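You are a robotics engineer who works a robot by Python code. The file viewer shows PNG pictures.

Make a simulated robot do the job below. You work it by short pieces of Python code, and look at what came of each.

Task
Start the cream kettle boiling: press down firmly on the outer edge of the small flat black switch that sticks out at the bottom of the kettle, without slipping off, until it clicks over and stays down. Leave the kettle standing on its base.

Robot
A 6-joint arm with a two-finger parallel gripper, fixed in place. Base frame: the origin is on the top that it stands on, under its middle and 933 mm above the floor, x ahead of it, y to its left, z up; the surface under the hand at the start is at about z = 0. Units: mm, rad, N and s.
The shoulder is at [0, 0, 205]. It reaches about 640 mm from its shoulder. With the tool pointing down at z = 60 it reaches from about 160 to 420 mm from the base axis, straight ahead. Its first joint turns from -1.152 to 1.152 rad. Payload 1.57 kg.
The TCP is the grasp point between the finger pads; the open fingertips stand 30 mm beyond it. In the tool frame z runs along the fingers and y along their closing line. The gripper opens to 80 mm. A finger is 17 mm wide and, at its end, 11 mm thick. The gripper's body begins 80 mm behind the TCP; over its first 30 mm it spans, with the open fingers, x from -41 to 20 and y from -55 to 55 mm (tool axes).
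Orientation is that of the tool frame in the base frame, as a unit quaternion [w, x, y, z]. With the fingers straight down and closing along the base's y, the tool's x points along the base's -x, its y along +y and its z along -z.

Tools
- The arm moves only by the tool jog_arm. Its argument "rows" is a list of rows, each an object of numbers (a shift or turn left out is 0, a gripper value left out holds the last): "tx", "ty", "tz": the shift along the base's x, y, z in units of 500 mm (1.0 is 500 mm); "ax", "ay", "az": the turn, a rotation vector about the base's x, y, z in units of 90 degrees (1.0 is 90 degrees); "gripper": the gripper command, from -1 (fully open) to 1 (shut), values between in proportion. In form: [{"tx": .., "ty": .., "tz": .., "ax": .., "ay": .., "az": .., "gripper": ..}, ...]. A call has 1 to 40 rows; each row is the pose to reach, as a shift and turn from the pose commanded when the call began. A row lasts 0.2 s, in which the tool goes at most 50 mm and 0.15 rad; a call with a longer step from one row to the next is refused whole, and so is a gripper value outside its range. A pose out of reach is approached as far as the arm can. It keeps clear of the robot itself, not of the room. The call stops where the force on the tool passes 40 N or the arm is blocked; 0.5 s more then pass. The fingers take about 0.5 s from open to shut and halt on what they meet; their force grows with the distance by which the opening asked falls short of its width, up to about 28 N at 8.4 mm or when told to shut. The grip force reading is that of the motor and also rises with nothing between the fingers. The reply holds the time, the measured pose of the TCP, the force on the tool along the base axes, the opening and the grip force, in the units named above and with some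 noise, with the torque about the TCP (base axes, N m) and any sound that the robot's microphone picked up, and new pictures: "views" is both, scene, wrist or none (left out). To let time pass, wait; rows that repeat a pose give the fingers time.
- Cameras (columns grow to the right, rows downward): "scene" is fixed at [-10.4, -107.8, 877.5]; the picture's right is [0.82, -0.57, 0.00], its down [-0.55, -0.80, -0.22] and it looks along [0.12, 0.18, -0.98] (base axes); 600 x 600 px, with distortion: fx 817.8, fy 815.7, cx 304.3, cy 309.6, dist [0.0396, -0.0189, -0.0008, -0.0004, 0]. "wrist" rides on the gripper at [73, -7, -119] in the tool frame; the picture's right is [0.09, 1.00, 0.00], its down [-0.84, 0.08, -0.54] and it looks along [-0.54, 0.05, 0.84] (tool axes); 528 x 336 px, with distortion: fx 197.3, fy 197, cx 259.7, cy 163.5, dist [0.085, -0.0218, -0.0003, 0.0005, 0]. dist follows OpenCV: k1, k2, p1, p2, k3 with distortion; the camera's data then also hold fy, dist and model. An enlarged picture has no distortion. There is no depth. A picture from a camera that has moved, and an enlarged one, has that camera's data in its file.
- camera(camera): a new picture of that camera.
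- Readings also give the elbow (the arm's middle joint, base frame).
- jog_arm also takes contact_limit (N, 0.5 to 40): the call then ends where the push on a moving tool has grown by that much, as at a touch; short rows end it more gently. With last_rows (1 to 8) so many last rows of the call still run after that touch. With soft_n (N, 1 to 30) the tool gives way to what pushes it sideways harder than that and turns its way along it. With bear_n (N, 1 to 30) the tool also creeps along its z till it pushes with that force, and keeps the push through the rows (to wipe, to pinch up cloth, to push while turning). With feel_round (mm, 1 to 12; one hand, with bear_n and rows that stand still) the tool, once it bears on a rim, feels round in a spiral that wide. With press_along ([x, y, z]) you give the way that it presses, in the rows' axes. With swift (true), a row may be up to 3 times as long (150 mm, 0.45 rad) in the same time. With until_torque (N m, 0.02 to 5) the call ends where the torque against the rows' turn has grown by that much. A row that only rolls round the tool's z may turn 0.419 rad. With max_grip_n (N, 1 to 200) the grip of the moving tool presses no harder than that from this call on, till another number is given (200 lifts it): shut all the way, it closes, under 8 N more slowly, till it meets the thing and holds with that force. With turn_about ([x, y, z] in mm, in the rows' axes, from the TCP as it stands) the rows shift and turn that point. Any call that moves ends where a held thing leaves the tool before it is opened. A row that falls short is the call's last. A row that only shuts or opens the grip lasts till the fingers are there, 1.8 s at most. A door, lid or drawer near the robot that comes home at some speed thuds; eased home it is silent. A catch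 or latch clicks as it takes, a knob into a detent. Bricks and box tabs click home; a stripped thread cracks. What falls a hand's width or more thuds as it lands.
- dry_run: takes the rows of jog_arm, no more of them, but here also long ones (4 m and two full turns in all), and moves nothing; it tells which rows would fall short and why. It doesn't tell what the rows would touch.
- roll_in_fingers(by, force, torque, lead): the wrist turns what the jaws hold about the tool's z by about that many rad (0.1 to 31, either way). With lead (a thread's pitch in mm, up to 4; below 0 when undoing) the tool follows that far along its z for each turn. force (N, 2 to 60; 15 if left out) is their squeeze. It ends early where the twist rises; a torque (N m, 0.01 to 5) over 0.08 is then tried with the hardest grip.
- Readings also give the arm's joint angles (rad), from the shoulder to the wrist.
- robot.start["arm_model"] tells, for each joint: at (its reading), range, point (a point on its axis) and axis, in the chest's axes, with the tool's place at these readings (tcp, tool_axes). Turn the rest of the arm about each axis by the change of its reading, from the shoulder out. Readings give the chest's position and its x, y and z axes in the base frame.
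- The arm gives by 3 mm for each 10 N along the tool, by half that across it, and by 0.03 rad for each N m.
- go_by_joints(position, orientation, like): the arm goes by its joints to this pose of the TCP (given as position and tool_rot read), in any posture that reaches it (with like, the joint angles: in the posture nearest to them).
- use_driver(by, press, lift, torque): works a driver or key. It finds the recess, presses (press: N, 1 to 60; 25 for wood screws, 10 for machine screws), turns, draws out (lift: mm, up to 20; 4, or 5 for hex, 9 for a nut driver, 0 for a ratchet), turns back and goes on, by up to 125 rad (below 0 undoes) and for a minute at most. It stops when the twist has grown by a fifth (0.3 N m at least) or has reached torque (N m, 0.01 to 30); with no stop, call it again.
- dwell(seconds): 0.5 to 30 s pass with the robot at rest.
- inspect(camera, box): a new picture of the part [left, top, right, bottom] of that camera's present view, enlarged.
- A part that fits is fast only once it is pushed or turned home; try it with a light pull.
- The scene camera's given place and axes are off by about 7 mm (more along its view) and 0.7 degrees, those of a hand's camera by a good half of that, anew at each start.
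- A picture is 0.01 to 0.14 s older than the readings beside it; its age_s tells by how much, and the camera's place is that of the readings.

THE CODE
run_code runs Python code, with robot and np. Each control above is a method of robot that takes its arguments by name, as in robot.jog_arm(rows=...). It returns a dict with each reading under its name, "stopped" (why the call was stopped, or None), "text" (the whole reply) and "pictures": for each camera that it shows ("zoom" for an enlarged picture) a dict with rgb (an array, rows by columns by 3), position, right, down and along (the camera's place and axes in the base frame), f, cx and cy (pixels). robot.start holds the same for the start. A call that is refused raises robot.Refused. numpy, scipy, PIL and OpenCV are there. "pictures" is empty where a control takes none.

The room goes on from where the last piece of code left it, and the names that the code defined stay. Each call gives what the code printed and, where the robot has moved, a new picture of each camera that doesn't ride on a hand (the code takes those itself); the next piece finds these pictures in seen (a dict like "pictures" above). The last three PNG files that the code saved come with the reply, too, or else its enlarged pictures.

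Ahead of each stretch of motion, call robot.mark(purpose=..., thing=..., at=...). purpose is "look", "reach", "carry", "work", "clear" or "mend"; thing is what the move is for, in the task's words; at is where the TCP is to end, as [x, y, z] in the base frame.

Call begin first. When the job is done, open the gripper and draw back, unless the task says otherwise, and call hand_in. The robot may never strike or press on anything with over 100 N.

Request:
begin()

```text
The code runs in /workdir/runs/start0.
time_s: 0.0
position: [190.5, 27.8, 186.5]
tool_rot: [0.0, 0.0, 1.0, 0.001]
wrist_force: [0.1, 0.2, -0.9]
wrist_torque: [0.01, 0.0, -0.01]
finger_gap: 80.1
finger_force: 0.1
joint angles: [-0.363, -0.126, 0.0, 1.983, 0.0, 1.285, 0.363]
elbow: [-6.4, -2.4, 433.1]
chest position: [0.0, 0.6, 204.7]
chest axes: [[1.0, 0.0, 0.0], [0.0, 1.0, 0.0], [0.0, 0.0, 1.0]]
at 0 s; pictures: scene
```

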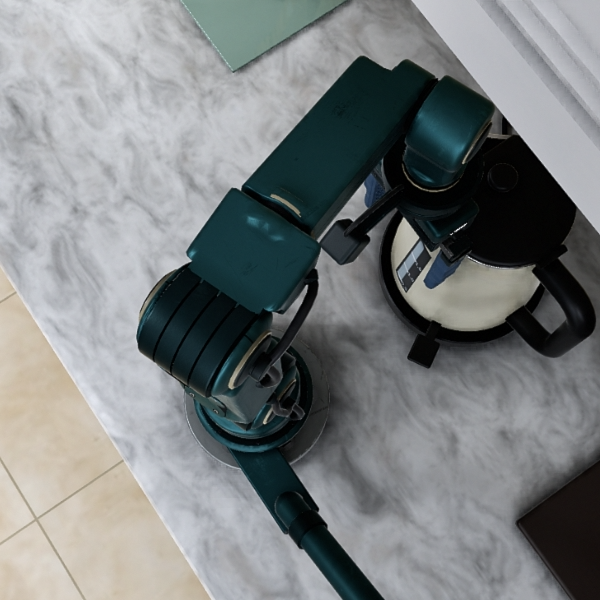

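```python
from PIL import Image
print(robot.start.keys())
print(robot.start['arm_model'])
print(robot.start['text'])
w=robot.camera(camera='wrist')
p=w['pictures']['wrist']; print({k:v for k,v in p.items() if k!='rgb'})
W0=p
Image.fromarray(p['rgb']).resize((1056,672),Image.LANCZOS).save('w0.png')
z=robot.inspect(camera='scene',box=[350,230,530,410])
Z0=z['pictures']['zoom'];print({k:v for k,v in Z0.items() if k!='rgb'})
Image.fromarray(Z0['rgb']).save('z0.png')
z=robot.inspect(camera='scene',box=[330,110,600,380])
Image.fromarray(z['pictures']['zoom']['rgb']).save('z1.png')
```

```text
dict_keys(['stopped', 'text', 'time_s', 'position', 'tool_rot', 'wrist_force', 'wrist_torque', 'finger_gap', 'finger_force', 'joint angles', 'elbow', 'chest position', 'chest axes', 'pictures', 'arm_model'])
{'at': [-0.36233, -0.12566, 0.0, 1.98269, 0.0, 1.28456, 0.36216], 'range': [[-1.11701, 1.11701], [-1.46608, 2.05949], [0.0, 0.0], [0.03491, 2.56563], [-2.86234, 2.86234], [-2.00713, 2.00713], [-3.00197, 3.00197]], 'point': [[0.0, 0.0, -105.0], [0.0, 0.0, 0.0], [-8.0, -3.0, 67.5], [-4.8, -1.8, 228.0], [56.8, 21.5, 233.0], [189.0, 28.4, 195.9], [189.0, 28.4, 136.9]], 'axis': [[0.0, 0.0, -1.0], [-0.3544, 0.9351, 0.0], [0.0, 0.0, 0.0], [-0.3544, 0.9351, 0.0], [0.897, 0.34, -0.2823], [-0.3544, 0.9351, 0.0], [0.0, 0.0, -1.0]], 'slides': [False, False, False, False, False, False, False], 'tcp': [189.0, 28.4, -18.1], 'tool_axes': [[-1.0, -0.0001, 0.0], [-0.0001, 1.0, 0.0], [0.0, 0.0, -1.0]]}
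time_s: 0.0
position: [190.5, 27.8, 186.5]
tool_rot: [0.0, 0.0, 1.0, 0.001]
wrist_force: [0.1, 0.2, -0.9]
wrist_torque: [0.01, 0.0, -0.01]
finger_gap: 80.1
finger_force: 0.1
joint angles: [-0.363, -0.126, 0.0, 1.983, 0.0, 1.285, 0.363]
elbow: [-6.4, -2.4, 433.1]
chest position: [0.0, 0.6, 204.7]
chest axes: [[1.0, 0.0, 0.0], [0.0, 1.0, 0.0], [0.0, 0.0, 1.0]]
{'position': array([114.2,  21.5, 306.4]), 'right': array([-0.0943,  0.9955, -0.    ]), 'down': array([0.8363, 0.0792, 0.5425]), 'along': array([ 0.5401,  0.0512, -0.84  ]), 'f': 197.3, 'cx': 259.7, 'cy': 163.5, 'fy': 197.0, 'dist': array([ 0.085 , -0.0218, -0.0003,  0.0005,  0.    ]), 'model': 'radial', 'age_s': 0.031}
{'position': array([ -10.4, -107.8,  877.5]), 'right': array([ 0.8242, -0.5663,  0.    ]), 'down': array([-0.5525, -0.8042, -0.2189]), 'along': array([ 0.124 ,  0.1805, -0.9757]), 'f': 2720.2, 'cx': -150.4, 'cy': 265.3, 'age_s': 0.084}
at 0 s; pictures: w0.png, z0.png, z1.png
```

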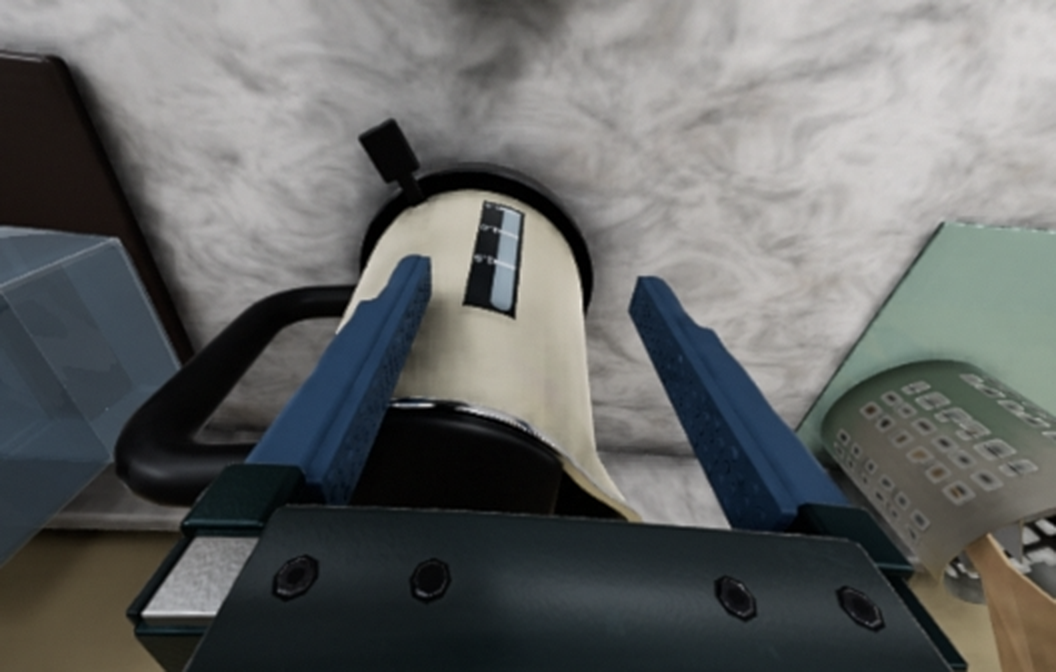

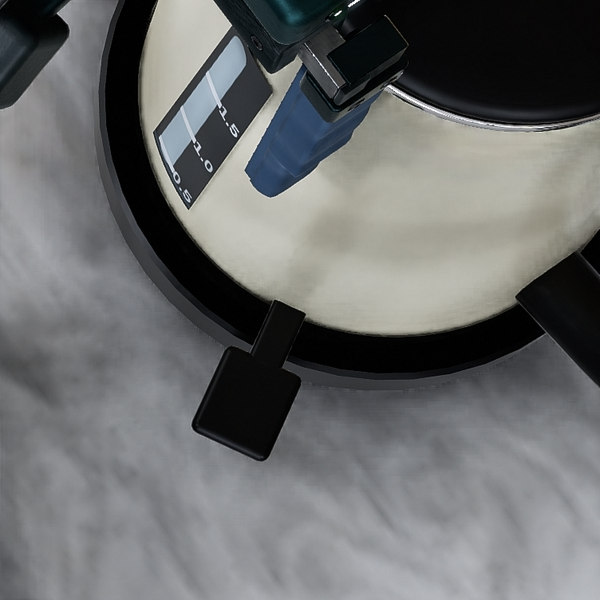

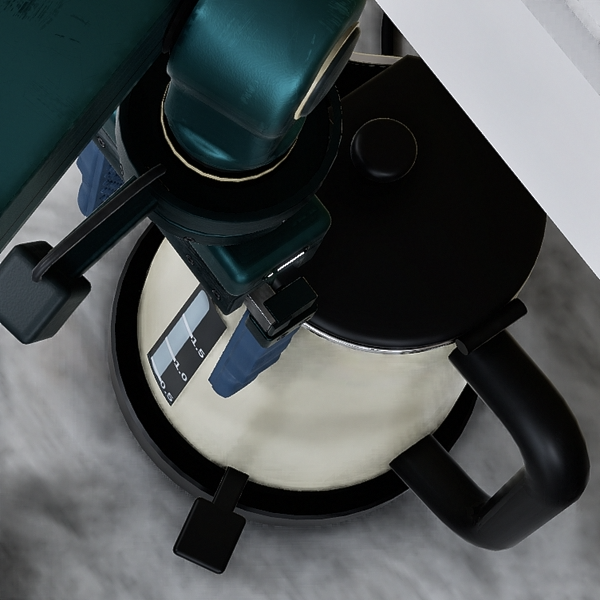

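```python
z=robot.inspect(camera='wrist',box=[160,45,230,115])
ZW=z['pictures']['zoom'];print({k:v for k,v in ZW.items() if k!='rgb'},ZW['rgb'].shape)
def g(im,ga=0.55): return (255*(im/255.)**ga).astype(np.uint8)
Image.fromarray(g(ZW['rgb'])).save('zw.png')
z=robot.inspect(camera='scene',box=[385,300,465,380])
ZS=z['pictures']['zoom'];print({k:v for k,v in ZS.items() if k!='rgb'},ZS['rgb'].shape)
Image.fromarray(g(ZS['rgb'])).save('zs.png')
```

```text
{'position': array([114.2,  21.5, 306.4]), 'right': array([-0.0943,  0.9955, -0.    ]), 'down': array([0.8363, 0.0792, 0.5425]), 'along': array([ 0.5401,  0.0512, -0.84  ]), 'f': 972.5, 'cx': 575.3, 'cy': 568.9, 'age_s': 0.031} (335, 528, 3)
{'position': array([ -10.4, -107.8,  877.5]), 'right': array([ 0.8242, -0.5663,  0.    ]), 'down': array([-0.5525, -0.8042, -0.2189]), 'along': array([ 0.124 ,  0.1805, -0.9757]), 'f': 6119.0, 'cx': -602.3, 'cy': 71.9, 'age_s': 0.084} (600, 600, 3)
at 0 s; pictures: zw.png, zs.png
```

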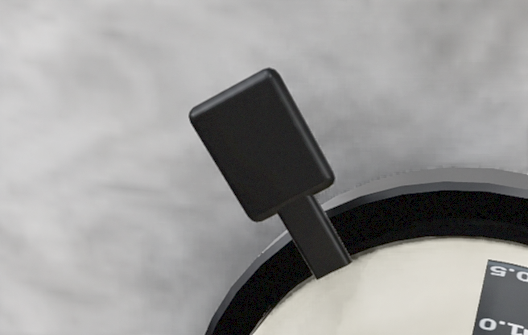

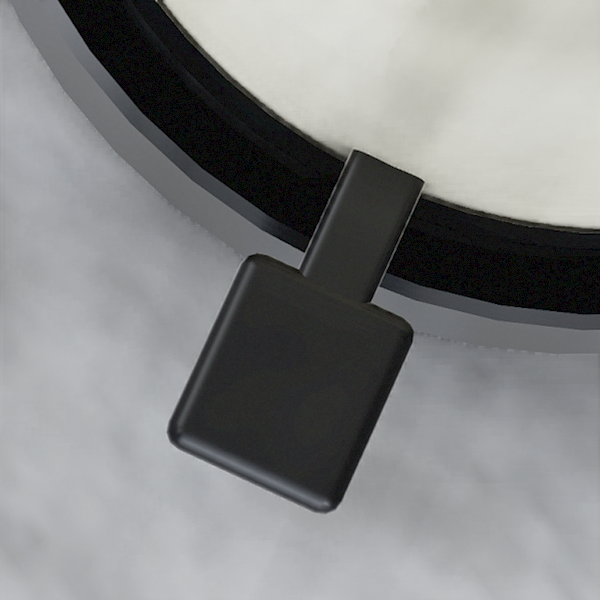

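```python
import cv2
def ray(p,u,v):
    if 'dist' in p:
        K=np.array([[p['f'],0,p['cx']],[0,p['fy'],p['cy']],[0,0,1]])
        x,y=cv2.undistortPoints(np.array([[[u,v]]],float),K,np.array(p['dist']))[0,0]
    else: x,y=(u-p['cx'])/p['f'],(v-p['cy'])/p['f']
    d=np.array(p['along'])+x*np.array(p['right'])+y*np.array(p['down'])
    return np.array(p['position'],float),d/np.linalg.norm(d)
def tri(*rs):
    A=sum(np.eye(3)-np.outer(d,d) for o,d in rs); b=sum((np.eye(3)-np.outer(d,d))@o for o,d in rs)
    X=np.linalg.solve(A,b)
    return X,[round(float(np.linalg.norm(np.cross(X-o,d))),1) for o,d in rs]
def atz(r,z):
    o,d=r; return o+d*(z-o[2])/d[2]
np.set_printoptions(precision=1,suppress=True)
prs={'oL':((165,438),(272,65)),'oR':((333,517),(187,112)),'iL':((250,249),(336,182)),'iR':((418,325),(253,224)),'sL':((354,149),(352,261)),'sR':((425,180),(317,279))}
for k,(a,b) in prs.items():
    X,e=tri(ray(ZS,*a),ray(ZW,*b))
    print(k,X,e,atz(ray(ZS,*a),X[2]),atz(ray(ZW,*b),X[2]))
# gauge corners
for a,b in [((153,131),(523,211)),((189,209),(485,201)),((274,90),(463,305))]:
    print(tri(ray(Z0,*a),ray(W0,b[0]/2-.25,b[1]/2-.25)))
# finger tip
print('tip',atz(ray(Z0,260,188),156.5))
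def circ(P):
    P=np.array(P)[:,:2];A=np.c_[2*P,np.ones(len(P))];s=np.linalg.lstsq(A,(P**2).sum(1),rcond=None)[0]
    return s[:2],np.sqrt(s[2]+s[0]**2+s[1]**2)
print('base',circ([atz(ray(Z0,*u),0) for u in [(96,140),(122,240),(190,325),(310,387),(410,389),(480,375)]]))
for z in (30,40):print('body',circ([atz(ray(Z0,*u),z) for u in [(155,5),(137,90),(155,185),(210,262),(320,325),(400,337),(500,316)]]))
for z in (160,180,200):print('top',z,circ([atz(ray(Z0,*u),z) for u in [(388,90),(450,120),(520,130),(598,121)]]),circ([atz(ray(W0,u[0]/2,u[1]/2),z) for u in [(392,400),(440,401),(490,411),(530,430),(555,448)]]))
```

```text
oL [152.2 -54.2  28.1] [4.3, 4.3] [156.5 -55.1  28.1] [148.  -53.   28.1]
oR [165.4 -77.   27.2] [4.0, 4.0] [169.5 -77.4  27.2] [161.3 -76.3  27.2]
iL [180.  -39.5  21.8] [3.6, 3.6] [183.7 -39.5  21.8] [176.4 -39.2  21.8]
iR [192.8 -62.3  24.4] [3.4, 3.4] [196.3 -62.1  24.4] [189.2 -62.3  24.4]
sL [202.7 -36.3  16.2] [3.2, 3.2] [206.  -35.7  16.2] [199.4 -36.6  16.2]
sR [207.8 -46.   19.4] [3.0, 3.0] [210.9 -45.4  19.4] [204.7 -46.4  19.4]
(array([206.7,  33.4,   3. ]), [3.3, 3.3])
(array([198.8,   4.2,  13.4]), [2.8, 2.8])
(array([210.9,   2.8, 139.6]), [0.2, 0.2])
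tip [186.  -20.1 156.5]
base (array([269.4,  -4.2]), np.float64(89.98309048932572))
body (array([271.6,  -2.6]), np.float64(79.7928612419945))
body (array([268.3,  -3.8]), np.float64(78.85135255477438))
top 160 (array([292.6,   6.1]), np.float64(66.78879960386121)) (array([348.4, -10.6]), np.float64(92.83474613297835))
top 180 (array([284.1,   2.9]), np.float64(64.92709090400531)) (array([316.4,  -6.2]), np.float64(80.15240376508724))
top 200 (array([275.7,  -0.2]), np.float64(63.065382204776604)) (array([284.4,  -1.9]), np.float64(67.47006139718646))
at 0 s; pictures: none, as the robot has not moved
```

```python
z=robot.inspect(camera='scene',box=[400,200,500,300])
ZF=z['pictures']['zoom'];Image.fromarray(g(ZF['rgb'],.6)).save('zf.png')
z=robot.inspect(camera='scene',box=[170,310,345,485])
ZB=z['pictures']['zoom'];Image.fromarray(g(ZB['rgb'],.7)).save('zb.png')
z=robot.inspect(camera='wrist',box=[160,70,380,210])
ZG=z['pictures']['zoom'];Image.fromarray(g(ZG['rgb'],.7)).resize((1056,672),Image.LANCZOS).save('zg.png');print(ZG['rgb'].shape)
```

```text
(335, 528, 3)
at 0 s; pictures: zf.png, zb.png, zg.png
```

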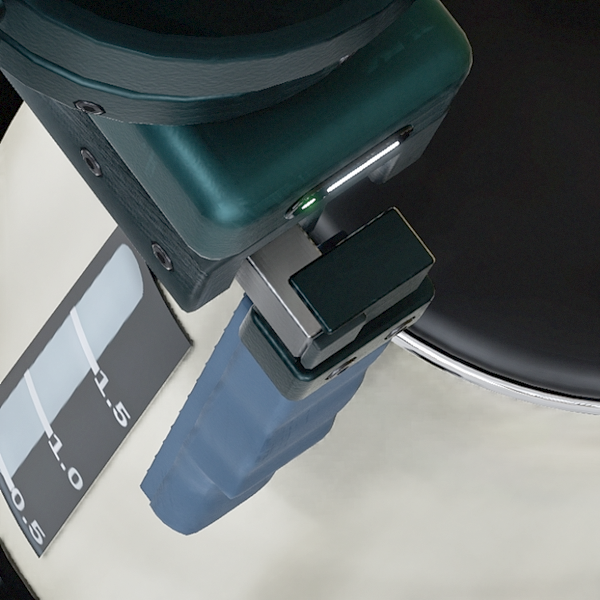

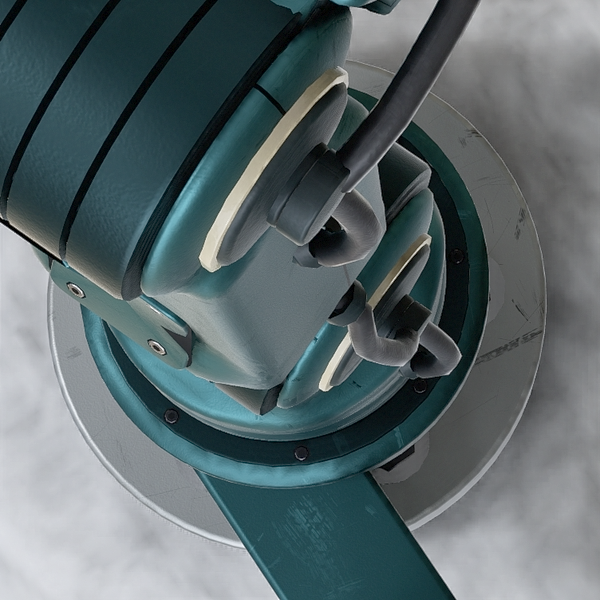

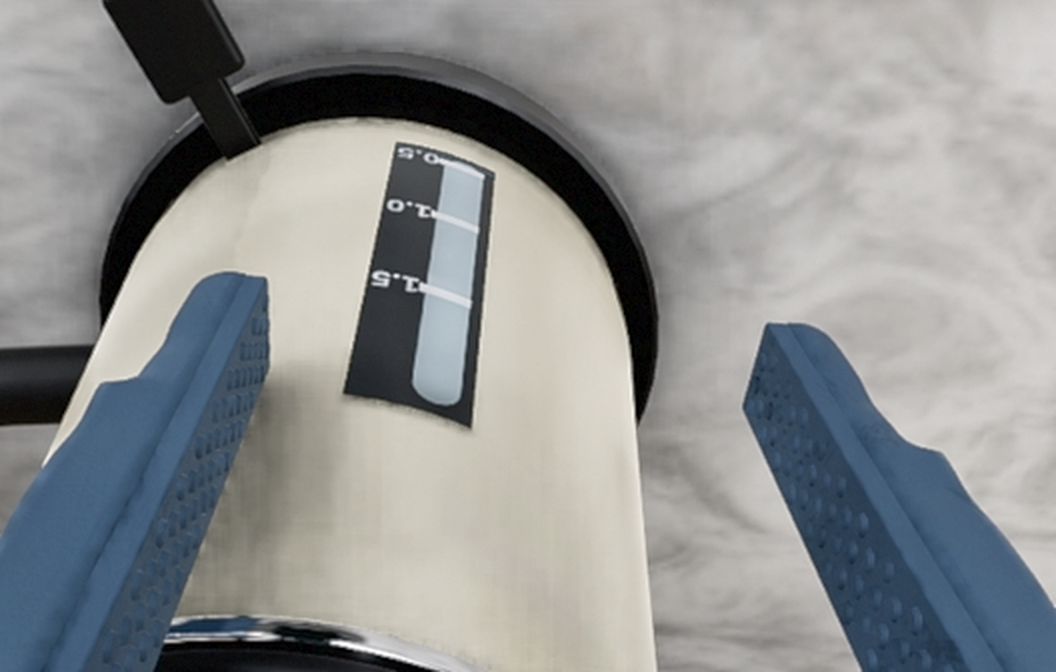

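```python
for z in (0,5,10):
    print('foot',z,circ([atz(ray(ZB,*u),z) for u in [(350,60),(430,92),(500,160),(540,245),(547,310),(527,400),(480,473),(420,520),(235,541),(150,502),(85,435),(48,320)]]))
print('scene tip', [atz(ray(ZF,*u),156.5) for u in [(140,487),(160,520),(187,535),(240,502)]])
T=[atz(ray(ZG,u[0]/2-.25,u[1]/2*335/336-.25),156.5) for u in [(265,278),(270,368),(767,323),(743,406)]]
print('wrist tips',T,np.mean(T,0))
print('gauge',tri(ray(ZF,40,559),ray(ZG,396/2,142/2)),tri(ray(ZF,194,344),ray(ZG,344/2,393/2)))
```

```text
foot 0 (array([4.7, 3.7]), np.float64(77.84710109243143))
foot 5 (array([4.6, 3. ]), np.float64(77.40352786683351))
foot 10 (array([4.5, 2.4]), np.float64(76.95995464123561))
scene tip [array([185.4, -13.8, 156.5]), array([184.8, -19.7, 156.5]), array([186.8, -23.9, 156.5]), array([196.5, -24.3, 156.5])]
wrist tips [array([180.5,  -8.8, 156.5]), array([197.6,  -8.4, 156.5]), array([180.7,  77.2, 156.5]), array([197.3,  77.1, 156.5])] [189.   34.3 156.5]
gauge (array([198.6,   3.7,  13.8]), [2.5, 2.5]) (array([211. ,   2.7, 140. ]), [0.6, 0.6])
at 0 s; pictures: none, as the robot has not moved
```

```python
def proj(p,X):
    X=np.asarray(X,float)-np.array(p['position'])
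    zc=X@np.array(p['along']);x=X@np.array(p['right'])/zc;y=X@np.array(p['down'])/zc
    if 'dist' in p:
        k1,k2,p1,p2,k3=p['dist'];r=x*x+y*y;s=1+k1*r+k2*r*r+k3*r**3
        x,y=x*s+2*p1*x*y+p2*(r+2*x*x),y*s+p1*(r+2*y*y)+2*p2*x*y
    return np.stack([p['f']*x+p['cx'],p.get('fy',p['f'])*y+p['cy']],-1)
def avg(cam,n=6):
    ps=[robot.camera(camera=cam)['pictures'][cam] for i in range(n)]
    p=dict(ps[0]);p['rgb']=np.mean([q['rgb'] for q in ps],0).astype(np.uint8);return p
SA=avg('scene');WA=avg('wrist')
xs=np.arange(60,420,1.);ys=np.arange(-350,450,1.)
G=np.stack(list(np.meshgrid(xs,ys,indexing='ij'))+[np.zeros((len(xs),len(ys)))],-1)
def rect(p):
    uv=proj(p,G).astype(np.float32);return cv2.remap(p['rgb'],uv[...,0],uv[...,1],cv2.INTER_CUBIC)
RS,RW=rect(SA),rect(WA)
Image.fromarray(np.vstack([RS,RW])).save('rect.png')
```

```text
at 0 s; pictures: rect.png
```

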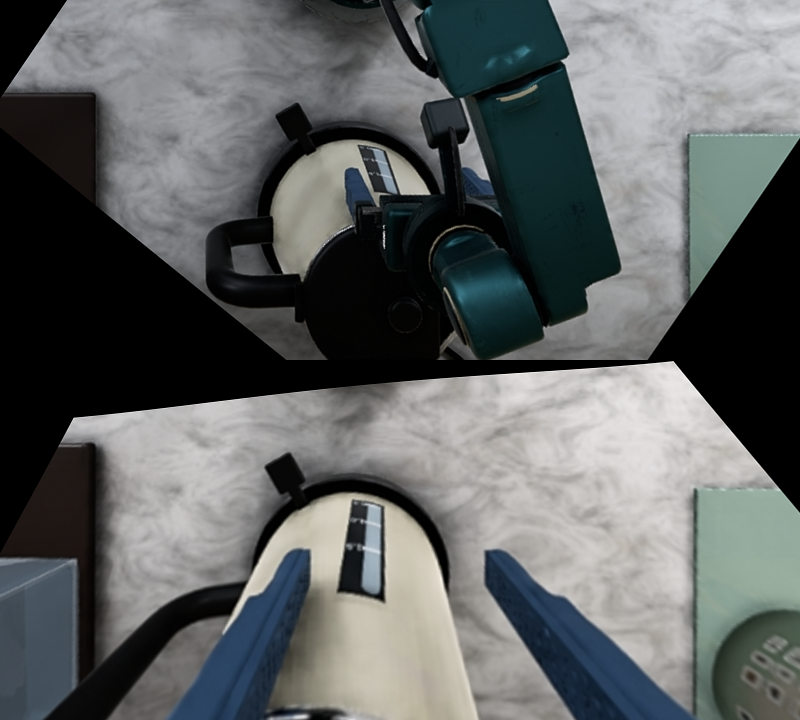

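```python
from scipy.optimize import least_squares
from scipy.spatial.transform import Rotation as Rot
def hp(im):
    a=cv2.cvtColor(im,cv2.COLOR_RGB2GRAY).astype(np.float32);return cv2.GaussianBlur(a,(0,0),1.2)-cv2.GaussianBlur(a,(0,0),7)
A,B=hp(RS),hp(RW);M=[]
h=18;s=18
cands=[(r,c) for r in (80,110,140,170) for c in (130,160,190,220)]+[(70,260),(70,300),(70,340),(85,380)]+[(r,c) for r in (50,80,110,150,190,230) for c in (630,660)]+[(80,600),(100,690)]
for r,c in cands:
    t=A[r-h:r+h+1,c-h:c+h+1];w_=B[r-h-s:r+h+s+1,c-h-s:c+h+s+1]
    m=cv2.matchTemplate(w_,t,cv2.TM_CCOEFF_NORMED);_,mx,_,(j,i)=cv2.minMaxLoc(m)
    if mx>.6 and 0<i<2*s and 0<j<2*s:
        di=.5*(m[i-1,j]-m[i+1,j])/(m[i-1,j]-2*m[i,j]+m[i+1,j]);dj=.5*(m[i,j-1]-m[i,j+1])/(m[i,j-1]-2*m[i,j]+m[i,j+1])
        d=np.array([i+di-s,j+dj-s,0]);M.append((G[r,c],proj(SA,G[r,c]),proj(WA,G[r,c]+d)));print(G[r,c],d,round(mx,2))
def adj(p,e):
    q=dict(p);Rm=np.array([p['right'],p['down'],p['along']]).T
    q['position']=np.array(p['position'])+Rm@e[:3];R2=Rm@Rot.from_rotvec(e[3:6]/1000).as_matrix()
    q['right'],q['down'],q['along']=R2.T;return q
footuv=[(350,60),(430,92),(500,160),(540,245),(547,310),(527,400),(480,473),(420,520),(235,541),(150,502),(85,435),(48,320)]
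tipuv=[(u[0]/2-.25,u[1]/2*335/336-.25) for u in [(265,278),(270,368),(767,323),(743,406)]]
def res(x):
    es,ew=x[:6],x[6:12];r=[]
    r+=list(es[:3]/[4,4,7])+list(es[3:]/8)+list(ew[:3]/[2.5,2.5,4])+list(ew[3:]/4.5)
    S,W=adj(SA,es),adj(WA,ew)
    for X,a,b in M: r+=list((atz(ray(S,*a),0)-atz(ray(W,*b),0))[:2]/.6)
    for k,(a,b) in prs.items():
        (o1,d1),(o2,d2)=ray(adj(ZS,es),*a),ray(adj(ZW,ew),*b);n=np.cross(d1,d2);r.append((o1-o2)@n/np.linalg.norm(n)/.7)
    for a,b in [((40,559),(198,71)),((194,344),(172,196))]:
        (o1,d1),(o2,d2)=ray(adj(ZF,es),*a),ray(adj(ZG,ew),*b);n=np.cross(d1,d2);r.append((o1-o2)@n/np.linalg.norm(n)/.5)
    r+=list(circ([atz(ray(adj(ZB,es),*u),5) for u in footuv])[0]/1.)
    T=np.mean([atz(ray(adj(ZG,ew),*u),156.5) for u in tipuv],0);r+=list((T[:2]-[190.5,27.8])/1.)
    return np.array(r)
sol=least_squares(res,np.zeros(12));print(sol.x,sol.cost);es,ew=sol.x[:6],sol.x[6:]
print(res(sol.x))
for k,(a,b) in prs.items(): print(k,tri(ray(adj(ZS,es),*a),ray(adj(ZW,ew),*b)))
print('gauge',[tri(ray(adj(ZF,es),*a),ray(adj(ZG,ew),*b)) for a,b in [((40,559),(198,71)),((194,344),(172,196))]])
print([atz(ray(adj(ZG,ew),*u),156.5) for u in tipuv])
print(tri(ray(adj(ZF,es),140,487),ray(adj(ZG,ew),*tipuv[0])))
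```

```text
[ 140. -160.    0.] [-8.  4.  0.] 0.9
[ 140. -130.    0.] [-8.4  3.1  0. ] 0.94
[ 170. -220.    0.] [-8.8  2.4  0. ] 0.95
[ 170. -190.    0.] [-8.8  2.9  0. ] 0.97
[ 170. -160.    0.] [-8.7  3.3  0. ] 0.99
[ 170. -130.    0.] [-8.3  3.2  0. ] 0.98
[ 200. -220.    0.] [-8.8  2.   0. ] 0.94
[ 200. -190.    0.] [-8.4  2.6  0. ] 0.99
[ 200. -160.    0.] [-8.3  2.8  0. ] 0.99
[ 200. -130.    0.] [-8.  3.  0.] 0.99
[ 230. -220.    0.] [-8.4  2.   0. ] 0.97
[ 230. -190.    0.] [-8.3  2.3  0. ] 0.99
[ 230. -160.    0.] [-8.   2.7  0. ] 0.99
[ 230. -130.    0.] [-8.   2.9  0. ] 0.98
[130. -90.   0.] [-7.7  5.4  0. ] 0.73
[130. -50.   0.] [-8.3  4.7  0. ] 0.96
[130. -10.   0.] [-8.   5.1  0. ] 0.99
[145.  30.   0.] [-7.8  5.9  0. ] 0.95
[110. 280.   0.] [-6.5  6.7  0. ] 0.98
[110. 310.   0.] [-5.5  5.7  0. ] 0.75
[140. 280.   0.] [-6.2  6.5  0. ] 0.96
[140. 310.   0.] [-6.1  6.4  0. ] 0.99
[170. 280.   0.] [-6.2  6.   0. ] 0.97
[170. 310.   0.] [-6.1  6.3  0. ] 0.99
[210. 280.   0.] [-6.2  5.8  0. ] 0.99
[210. 310.   0.] [-6.   5.9  0. ] 0.99
[250. 280.   0.] [-6.   5.5  0. ] 0.87
[250. 310.   0.] [-6.   5.3  0. ] 0.99
[290. 310.   0.] [-5.9  4.8  0. ] 0.99
[140. 250.   0.] [-6.4  6.3  0. ] 0.86
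[160. 340.   0.] [-5.9  6.2  0. ] 0.99
[-0.7 -3.7 -0.9 -8.6 -2.7  1.7 -7.9  0.2  3.3 -0.9  5.  -3.4] 19.016857272264524
[-0.2 -0.9 -0.1 -1.1 -0.3  0.2 -3.2  0.1  0.8 -0.2  1.1 -0.8 -1.1 -1.
 -0.3  1.   0.2  0.   0.4 -0.1  0.4 -0.2  0.1  0.6  0.6  0.3  0.3 -0.
  0.2  0.4  0.1  0.7  0.4  0.   0.5  0.3  0.2  0.2  0.3  0.4 -1.1 -1.8
  0.2  0.   0.1 -0.1  0.3 -0.9  0.2 -0.  -1.   1.7 -0.1 -0.2  0.1  0.1
  0.2  0.2  0.2 -0.3  0.2 -0.2  0.2 -0.5  0.2 -0.4  0.3 -0.2  0.1  0.
  0.   0.1  0.1 -0.1 -0.3 -0.2  0.2  0.  -0.3  0.   1.6  1.  -0.3  1.6
 -0.  -0.6]
oL (array([150.1, -57. ,  36.1]), [0.1, 0.1])
oR (array([162.9, -79.2,  35.4]), [0.1, 0.1])
iL (array([175.7, -42.2,  36.5]), [0.1, 0.1])
iR (array([188.4, -64.3,  37.3]), [0.0, 0.0])
sL (array([196.4, -38.9,  34.8]), [0.1, 0.1])
sR (array([201.7, -48.2,  36.5]), [0.0, 0.0])
gauge [(array([189.1,  -1.3,  45.4]), [0.4, 0.4]), (array([200.8,  -1.5, 159.8]), [0.2, 0.2])]
[array([182.3, -15.2, 156.5]), array([199.1, -14.7, 156.5]), array([182.1,  69.3, 156.5]), array([198.5,  69.3, 156.5])]
(array([181.1, -14.8, 158.7]), [0.3, 0.3])
at 0 s; pictures: none, as the robot has not moved
```

```python
Z0a=adj(Z0,es);W0a=adj(W0,ew);ZGa=adj(ZG,ew)
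print('base',circ([atz(ray(Z0a,*u),0) for u in [(96,140),(122,240),(190,325),(310,387),(410,389),(480,375)]]))
for z in (28,33,38):print('body',z,circ([atz(ray(Z0a,*u),z) for u in [(155,5),(137,90),(155,185),(210,262),(320,325),(400,337),(500,316)]]),circ([atz(ray(ZGa,u[0]/2,u[1]/2),z) for u in [(160,220),(210,168),(300,123),(380,118),(470,138),(560,200),(615,280)]]))
for z in (190,200,210):print('top',z,circ([atz(ray(Z0a,*u),z) for u in [(388,90),(450,120),(520,130),(598,121)]]),circ([atz(ray(W0a,u[0]/2,u[1]/2),z) for u in [(392,400),(440,401),(490,411),(530,430),(555,448)]]))
out=np.array([-0.865,-0.502,0]);out/=np.linalg.norm(out);tan=np.cross([0,0,1],out)
edge=np.array([156.5,-68.1,39])
def q2R(q): return Rot.from_quat([q[1],q[2],q[3],q[0]])
P0=np.array(robot.start['position']);R0=q2R(robot.start['tool_rot'])
def Rt(lean):
    zt=-np.array([0,0,1])*np.cos(lean)-out*np.sin(lean);xt=out*np.cos(lean)-np.array([0,0,1])*np.sin(lean)
    return Rot.from_matrix(np.array([xt,np.cross(zt,xt),zt]).T)
def row(P,R,Pc,Rc,gr=None):
    d=(np.array(P)-Pc)/500;a=(R*Rc.inv()).as_rotvec()/(np.pi/2)
    r=dict(tx=d[0],ty=d[1],tz=d[2],ax=a[0],ay=a[1],az=a[2]);r={k:float(v) for k,v in r.items()}
    if gr is not None:r['gripper']=float(gr)
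    return r
for lean in (0,4,8):
    R=Rt(np.radians(lean));tip=edge-7*out;P=tip-R.apply([0,0,30])
    rows=[row([165,15,186],R0,P0,R0),row([155,-30,170],R,P0,R0),row(P+[0,0,30],R,P0,R0),row(P,R,P0,R0),row(P-[0,0,20],R,P0,R0)]
    print(lean,P,robot.dry_run(rows=rows)['text'])
```

```text
base (array([264.5,  -6. ]), np.float64(90.04962901105486))
body 28 (array([267.4,  -4. ]), np.float64(79.95874480046507)) (array([268.7,  -3.7]), np.float64(80.66669012943574))
body 33 (array([265.8,  -4.6]), np.float64(79.48906859273949)) (array([265.9,  -3.4]), np.float64(79.2037748624629))
body 38 (array([264.2,  -5.2]), np.float64(79.0193923850155)) (array([263.2,  -3.1]), np.float64(77.74085959548805))
top 190 (array([276.3,   0.6]), np.float64(64.07403650240897)) (array([299.2, -10. ]), np.float64(72.2486372327229))
top 200 (array([272.1,  -1. ]), np.float64(63.144364704628266)) (array([283.2,  -7.9]), np.float64(65.89461016140483))
top 210 (array([268. ,  -2.5]), np.float64(62.21469290684496)) (array([267.1,  -5.8]), np.float64(59.54058309008342))
0 [162.6 -64.6  69. ] every row is in reach
4 [160.7 -65.6  68.9] every row is in reach
8 [158.9 -66.7  68.7] every row is in reach
at 0 s; pictures: scene
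```

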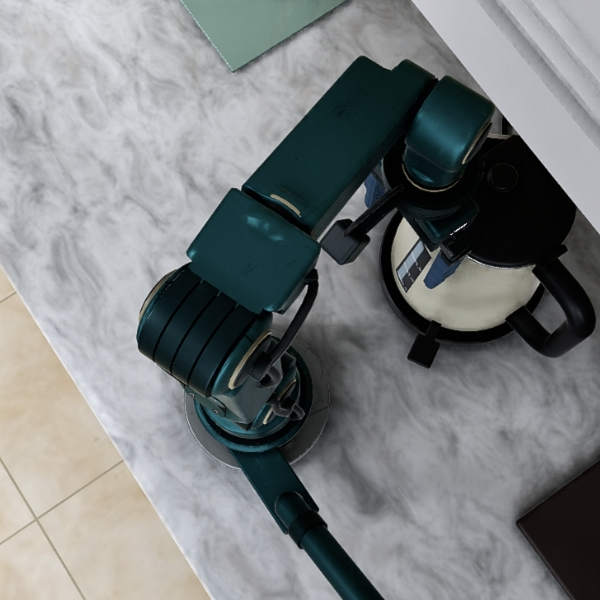

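```python
from scipy.interpolate import CubicSpline
from scipy.spatial.transform import Slerp
KC=np.array([265.5,-4.5])
Rp=Rt(np.radians(5));tip=edge-7*out;Pp=tip-Rp.apply([0,0,30]);Ph=Pp+[0,0,20]
wp=np.array([P0,[172,21,185],[158,-12,176],[156,-50,148],[159.5,-64.5,112],Ph])
sL=np.r_[0,np.cumsum(np.linalg.norm(np.diff(wp,axis=0),axis=1))];cs=CubicSpline(sL/sL[-1],wp,bc_type='natural')
sl=Slerp([0,1],Rot.concatenate([R0,Rp]))
N=13;rows=[]
def clear(P,R,gap):
    pts=[[x,s*(gap/2+t),z] for z,hw,th in [(30,8.5,11),(0,12,16),(-40,16,20),(-79,20,20)] for x in (-hw,hw) for s in(-1,1) for t in (0,th/2,th)]
    pts+=[[-41,y,z] for y in np.linspace(-55,55,9) for z in(-80,-110,-150)]
    Q=R.apply(pts)+P;Q=Q[Q[:,2]<235]
    return (np.linalg.norm(Q[:,:2]-KC,axis=1)-np.interp(Q[:,2],[33,212],[79.5,61.5])).min()
print('start',clear(P0,R0,80))
for i in range(1,N+1):
    t=i/N;u=t*t*(3-2*t);P=cs(u);R=sl(np.clip((u-.05)/.75,0,1));gr=float(np.clip(-1+2*(u-.14)/.5,-1,1))
    rows.append(row(P,R,P0,R0,gr));print(P,round(gr,2),round(clear(P,R,80),1),round(clear(P,R,40*(1-gr)),1))
print(robot.dry_run(rows=rows)['text'])
```

```text
start -1.9892685815166686
[187.6  27.1 186.3] -1.0 0.9 0.9
[179.9  24.9 185.8] -1.0 8.6 8.6
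[170.1  19.4 184.7] -1.0 17.4 17.4
[162.5   7.3 181.9] -0.66 25.4 24.5
[158.3 -10.1 176.7] -0.24 31.7 29.1
[156.1 -27.7 168.3] 0.21 37.8 33.1
[155.6 -42.7 156.5] 0.67 42.4 36.1
[156.5 -54.  141.9] 1.0 23.1 23.1
[158.3 -61.1 126. ] 1.0 25.4 25.4
[159.5 -64.6 111.3] 1.0 24.7 24.7
[160.1 -65.6  99.5] 1.0 23.6 23.6
[160.2 -65.9  91.7] 1.0 22.7 22.7
[160.3 -65.9  88.9] 1.0 22.4 22.4
every row is in reach
at 0 s; pictures: scene
```

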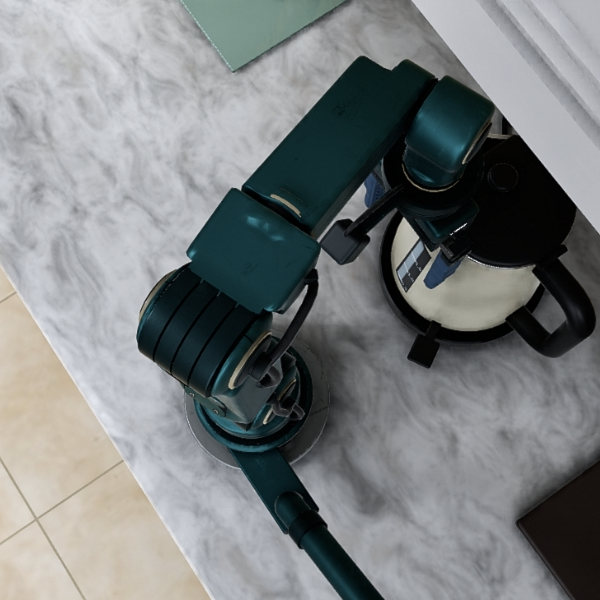

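```python
robot.mark(purpose='reach',thing='small flat black switch of the cream kettle',at=[float(v) for v in Ph])
r=robot.jog_arm(rows=rows,views='wrist');print(r['text'])
W1=r['pictures']['wrist'];Image.fromarray(g(W1['rgb'],.7)).resize((1056,672),Image.LANCZOS).save('w1.png')
z=robot.inspect(camera='wrist',box=[190,80,345,180]);ZW1=z['pictures']['zoom'];print(ZW1['rgb'].shape)
Image.fromarray(cv2.resize(g(ZW1['rgb'],.6),None,fx=2,fy=2,interpolation=cv2.INTER_CUBIC)).save('zw1.png')
```

```text
time_s: 3.1
position: [159.6, -64.4, 88.9]
tool_rot: [0.042, -0.259, 0.965, 0.011]
wrist_force: [-0.2, -0.2, 0.3]
wrist_torque: [-0.03, 0.0, -0.03]
finger_gap: 0.0
finger_force: 19.5
joint angles: [0.225, -0.049, 0.0, 2.456, 0.094, 0.674, -0.819]
elbow: [12.2, -1.1, 431.9]
joints allow a turn about the tool's z of: [3.84, -2.094]
chest position: [0.0, 0.6, 204.7]
chest axes: [[1.0, 0.0, 0.0], [0.0, 1.0, 0.0], [0.0, 0.0, 1.0]]
(335, 528, 3)
at 3 s; pictures: scene, w1.png, zw1.png
```

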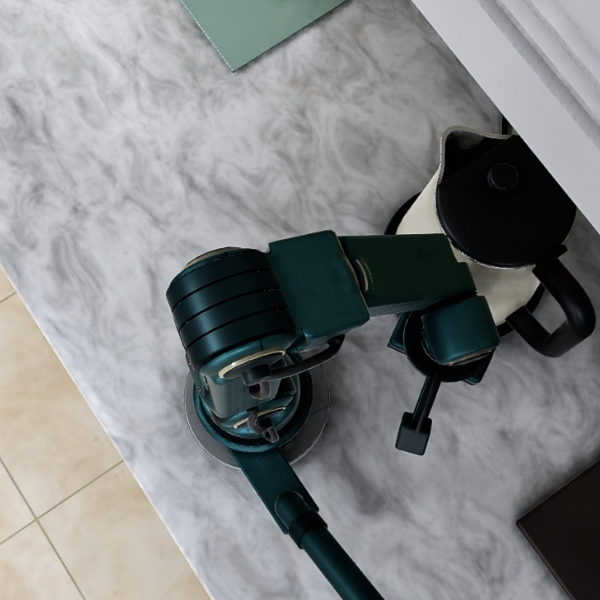

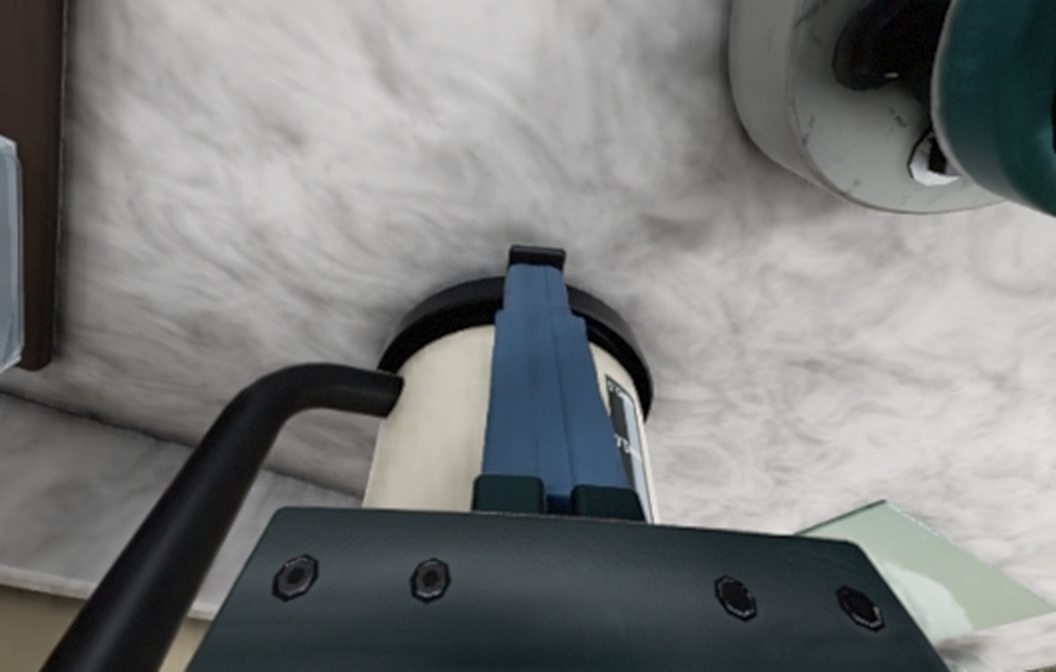

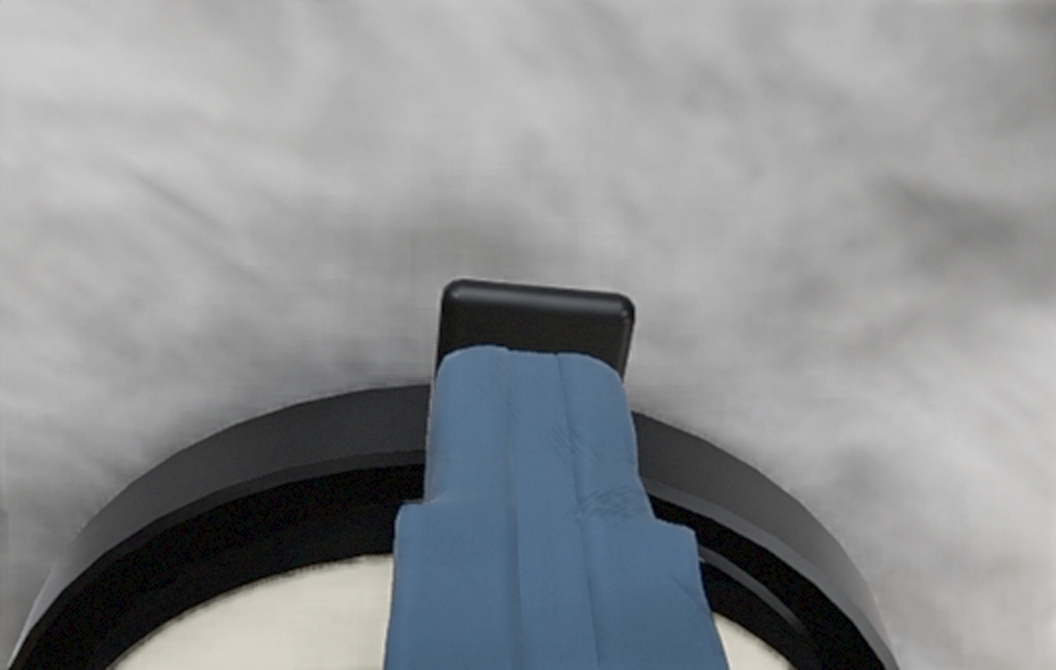

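```python
ZW1a=adj(ZW1,ew)
Pm=np.array(r['position']);Rm=q2R(r['tool_rot'])
for k,u in (('oR',(443,277)),('oL',(637,294))):
    a,b=prs[k];rr=ray(ZW1a,u[0]/2-.25,u[1]/2-.25)
    print(k,tri(ray(adj(ZS,es),*a),ray(adj(ZW,ew),*b),rr),tri(ray(adj(ZW,ew),*b),rr),atz(rr,35))
tipc=Pm+Rm.apply([0,0,30]);print('tip centre',tipc,'outer',Pm+Rm.apply([8.5,0,30]),'seen',atz(ray(ZW1a,531/2,351/2),58.5))
print('radial',(tipc-edge)@out,'lateral',(tipc-edge)@tan)
```

```text
oR (array([162.3, -78.4,  38.8]), [0.9, 0.3, 0.6]) (array([162.2, -77.8,  39.1]), [0.1, 0.1]) [163.8 -76.8  35. ]
oL (array([149.5, -56.5,  39.2]), [0.7, 0.3, 0.5]) (array([149.5, -56.1,  39.3]), [0.1, 0.1]) [150.8 -54.4  35. ]
tip centre [161.9 -63.1  59. ] outer [154.5 -67.4  58.3] seen [155.8 -68.9  58.5]
radial -7.140598427730106 lateral -1.6246526850249883
at 3 s; pictures: none, as the robot has not moved
```

```python
Pc=Ph.copy()
sh=1.0*out+0.8*tan
dz=[4,9,13,16,18]+list(np.arange(19.6,39,1.6))
rows=[row(Pc+sh*min(1,d/13)-[0,0,d],Rp,Pc,Rp) for d in dz]
robot.mark(purpose='work',thing='small flat black switch of the cream kettle',at=[float(v) for v in Pc+sh-[0,0,32]])
r=robot.jog_arm(rows=rows,contact_limit=12,views='wrist');print(r['text'])
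W2=r['pictures']['wrist'];Image.fromarray(g(W2['rgb'],.7)).resize((1056,672),Image.LANCZOS).save('w2.png')
z=robot.inspect(camera='wrist',box=[190,80,345,180]);ZW2=z['pictures']['zoom']
Image.fromarray(cv2.resize(g(ZW2['rgb'],.6),None,fx=2,fy=2,interpolation=cv2.INTER_CUBIC)).save('zw2.png')
```

```text
time_s: 7.0
position: [157.1, -66.7, 60.1]
tool_rot: [0.042, -0.259, 0.965, 0.012]
wrist_force: [0.3, -0.3, 2.0]
wrist_torque: [0.01, -0.02, -0.01]
finger_gap: 0.0
finger_force: 19.6
joint angles: [0.243, 0.079, 0.0, 2.524, 0.129, 0.48, -0.878]
elbow: [39.5, -8.3, 428.1]
joints allow a turn about the tool's z of: [3.84, -2.094]
chest position: [0.0, 0.6, 204.7]
chest axes: [[1.0, 0.0, 0.0], [0.0, 1.0, 0.0], [0.0, 0.0, 1.0]]
heard: click
stopped in row 17: the force on the tool changed by as much as was asked; the commanded pose now lies on the row's line, as far along as the tool got
at 7 s; pictures: scene, w2.png, zw2.png
```

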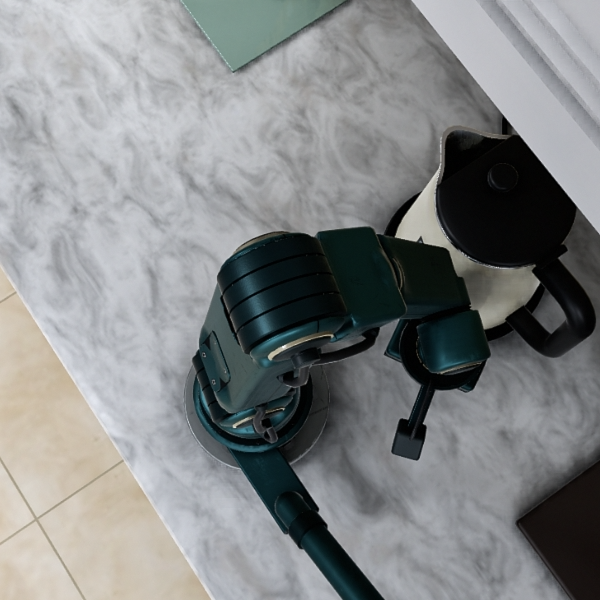

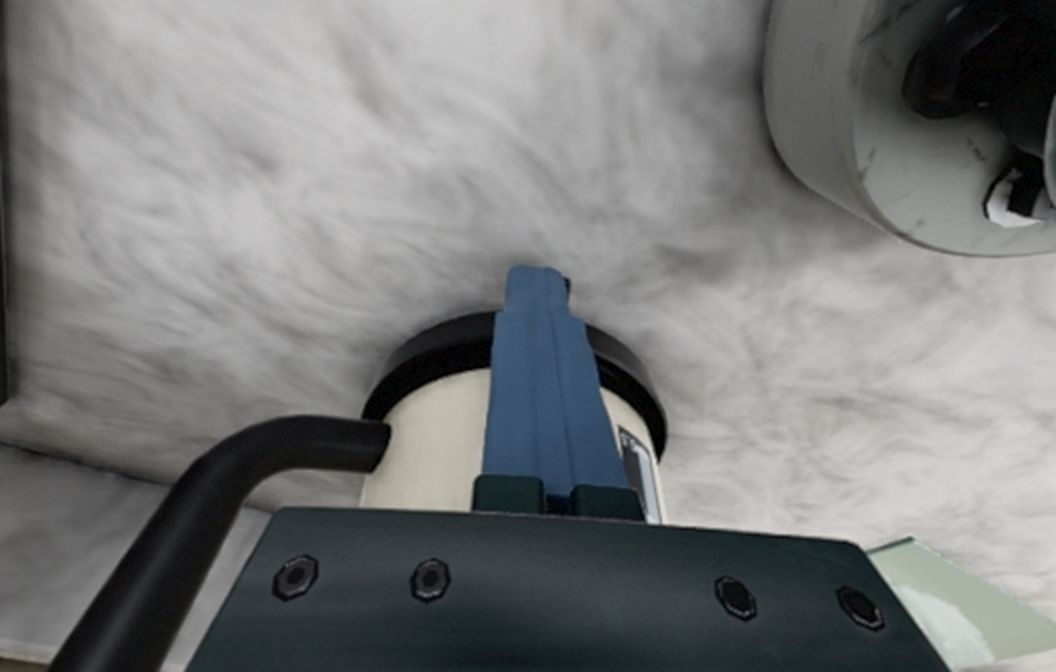

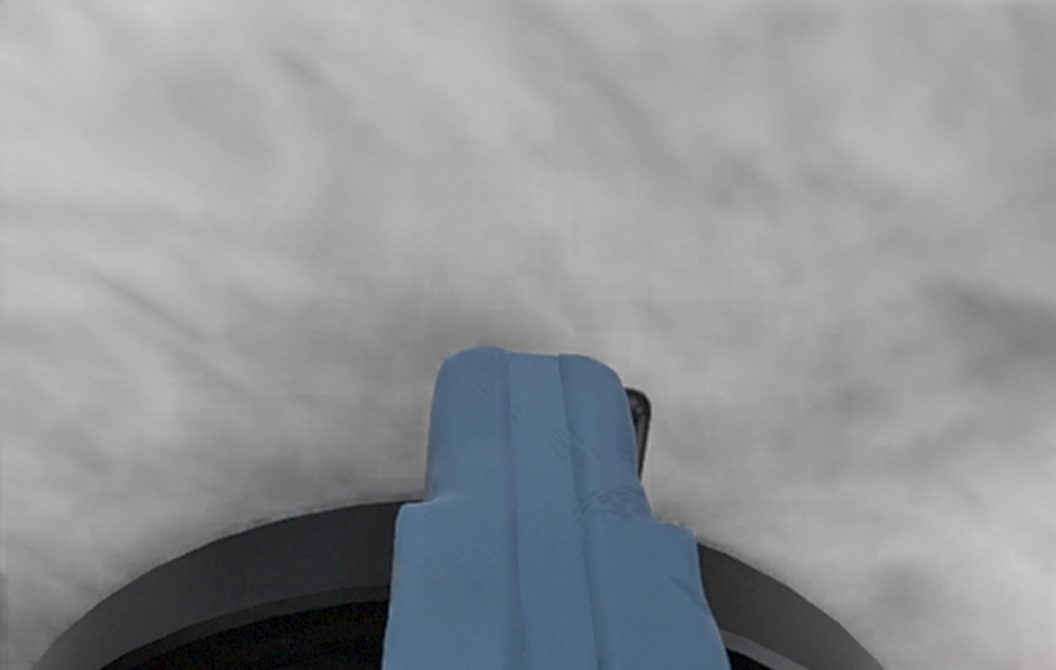

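```python
Pc=np.array(r['position']);Pe=np.array([149,-78,170.])
rows=[];N=8
for i in range(1,N+1):
    t=i/N;u=t*t*(3-2*t);P=Pc+(Pe-Pc)*[u*u,u*u,u];gr=float(np.clip(1-2*(u-.16)/.6,-1,1))
    rows.append(row(P,Rp,Pc,Rp,gr))
    assert clear(P,Rp,80)>15
d=robot.dry_run(rows=rows)['text'];print(d)
if 'every row is in reach' in d:
    robot.mark(purpose='clear',thing='small flat black switch of the cream kettle',at=[float(v) for v in Pe])
    r=robot.jog_arm(rows=rows,views='wrist');print(r['text'])
    W3=r['pictures']['wrist'];Image.fromarray(g(W3['rgb'],.8)).resize((1056,672),Image.LANCZOS).save('w3.png')
    z=robot.inspect(camera='wrist',box=[205,120,335,203]);ZW3=z['pictures']['zoom']
    Image.fromarray(cv2.resize(g(ZW3['rgb'],.6),None,fx=2,fy=2,interpolation=cv2.INTER_CUBIC)).save('zw3.png')
    print('where the up corners would be',proj(adj(ZW3,ew),[[162.3,-78.4,38.8],[149.5,-56.5,39.2]])*2)
```

```text
every row is in reach
time_s: 9.0
position: [150.4, -79.1, 167.9]
tool_rot: [0.043, -0.259, 0.965, 0.011]
wrist_force: [-0.1, -0.2, 0.1]
wrist_torque: [-0.03, 0.0, 0.01]
finger_gap: 79.9
finger_force: 0.0
joint angles: [0.328, -0.253, 0.0, 2.185, 0.072, 1.15, -0.878]
elbow: [-35.1, 9.3, 428.2]
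joints allow a turn about the tool's z of: [3.84, -2.094]
chest position: [0.0, 0.6, 204.7]
chest axes: [[1.0, 0.0, 0.0], [0.0, 1.0, 0.0], [0.0, 0.0, 1.0]]
where the up corners would be [[ 455.  -122.7]
 [ 618.  -106.7]]
at 9 s; pictures: scene, w3.png, zw3.png
```

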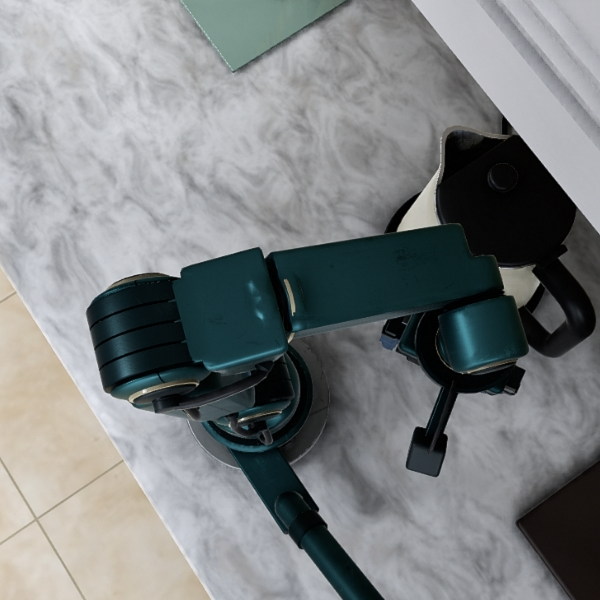

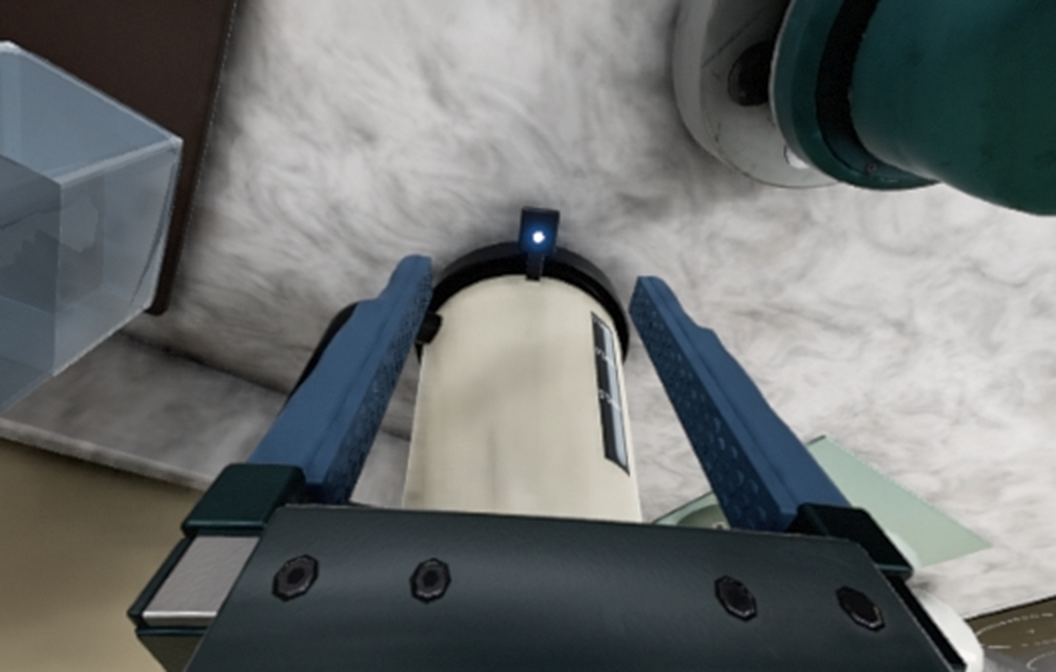

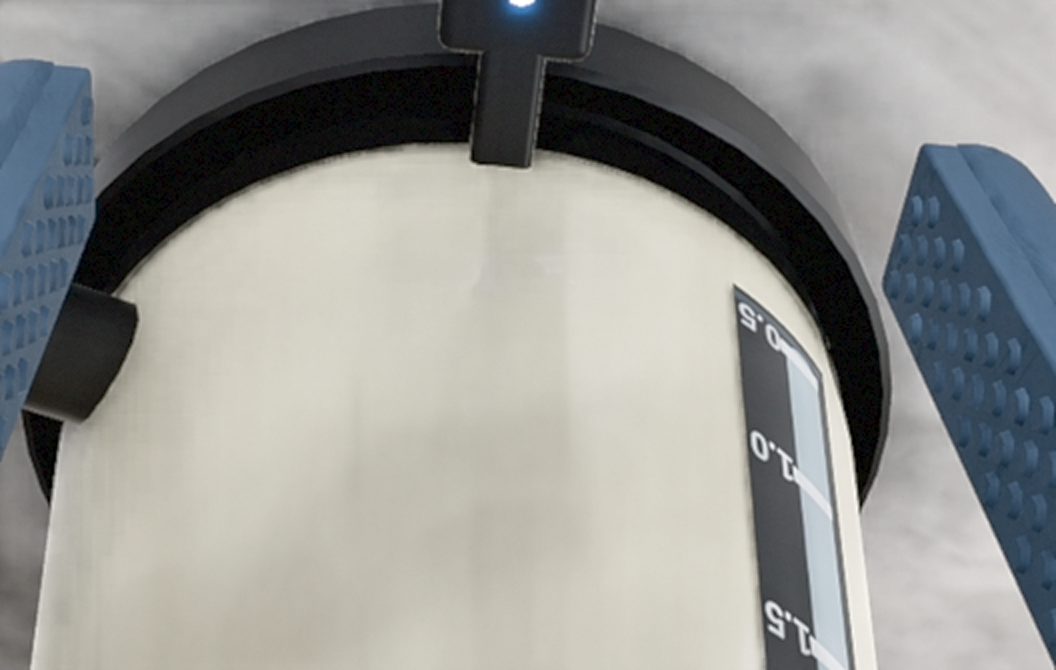

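```python
z=robot.inspect(camera='wrist',box=[225,90,315,147]);ZW4=z['pictures']['zoom']
im=cv2.resize(g(ZW4['rgb'],.7),None,fx=2,fy=2,interpolation=cv2.INTER_CUBIC)
for u in proj(adj(ZW4,ew),[[162.3,-78.4,38.8],[149.5,-56.5,39.2]])*2: cv2.circle(im,tuple(int(v) for v in u),5,(255,0,0),-1)
Image.fromarray(im).save('zw4.png')
S2=robot.camera(camera='scene')['pictures']['scene']['rgb']
Image.fromarray(cv2.resize(g(np.hstack([SA['rgb'][110:380,430:600],S2[110:380,430:600]]),.6),None,fx=3,fy=3,interpolation=cv2.INTER_CUBIC)).save('cmp.png')
```

```text
at 9 s; pictures: zw4.png, cmp.png
```

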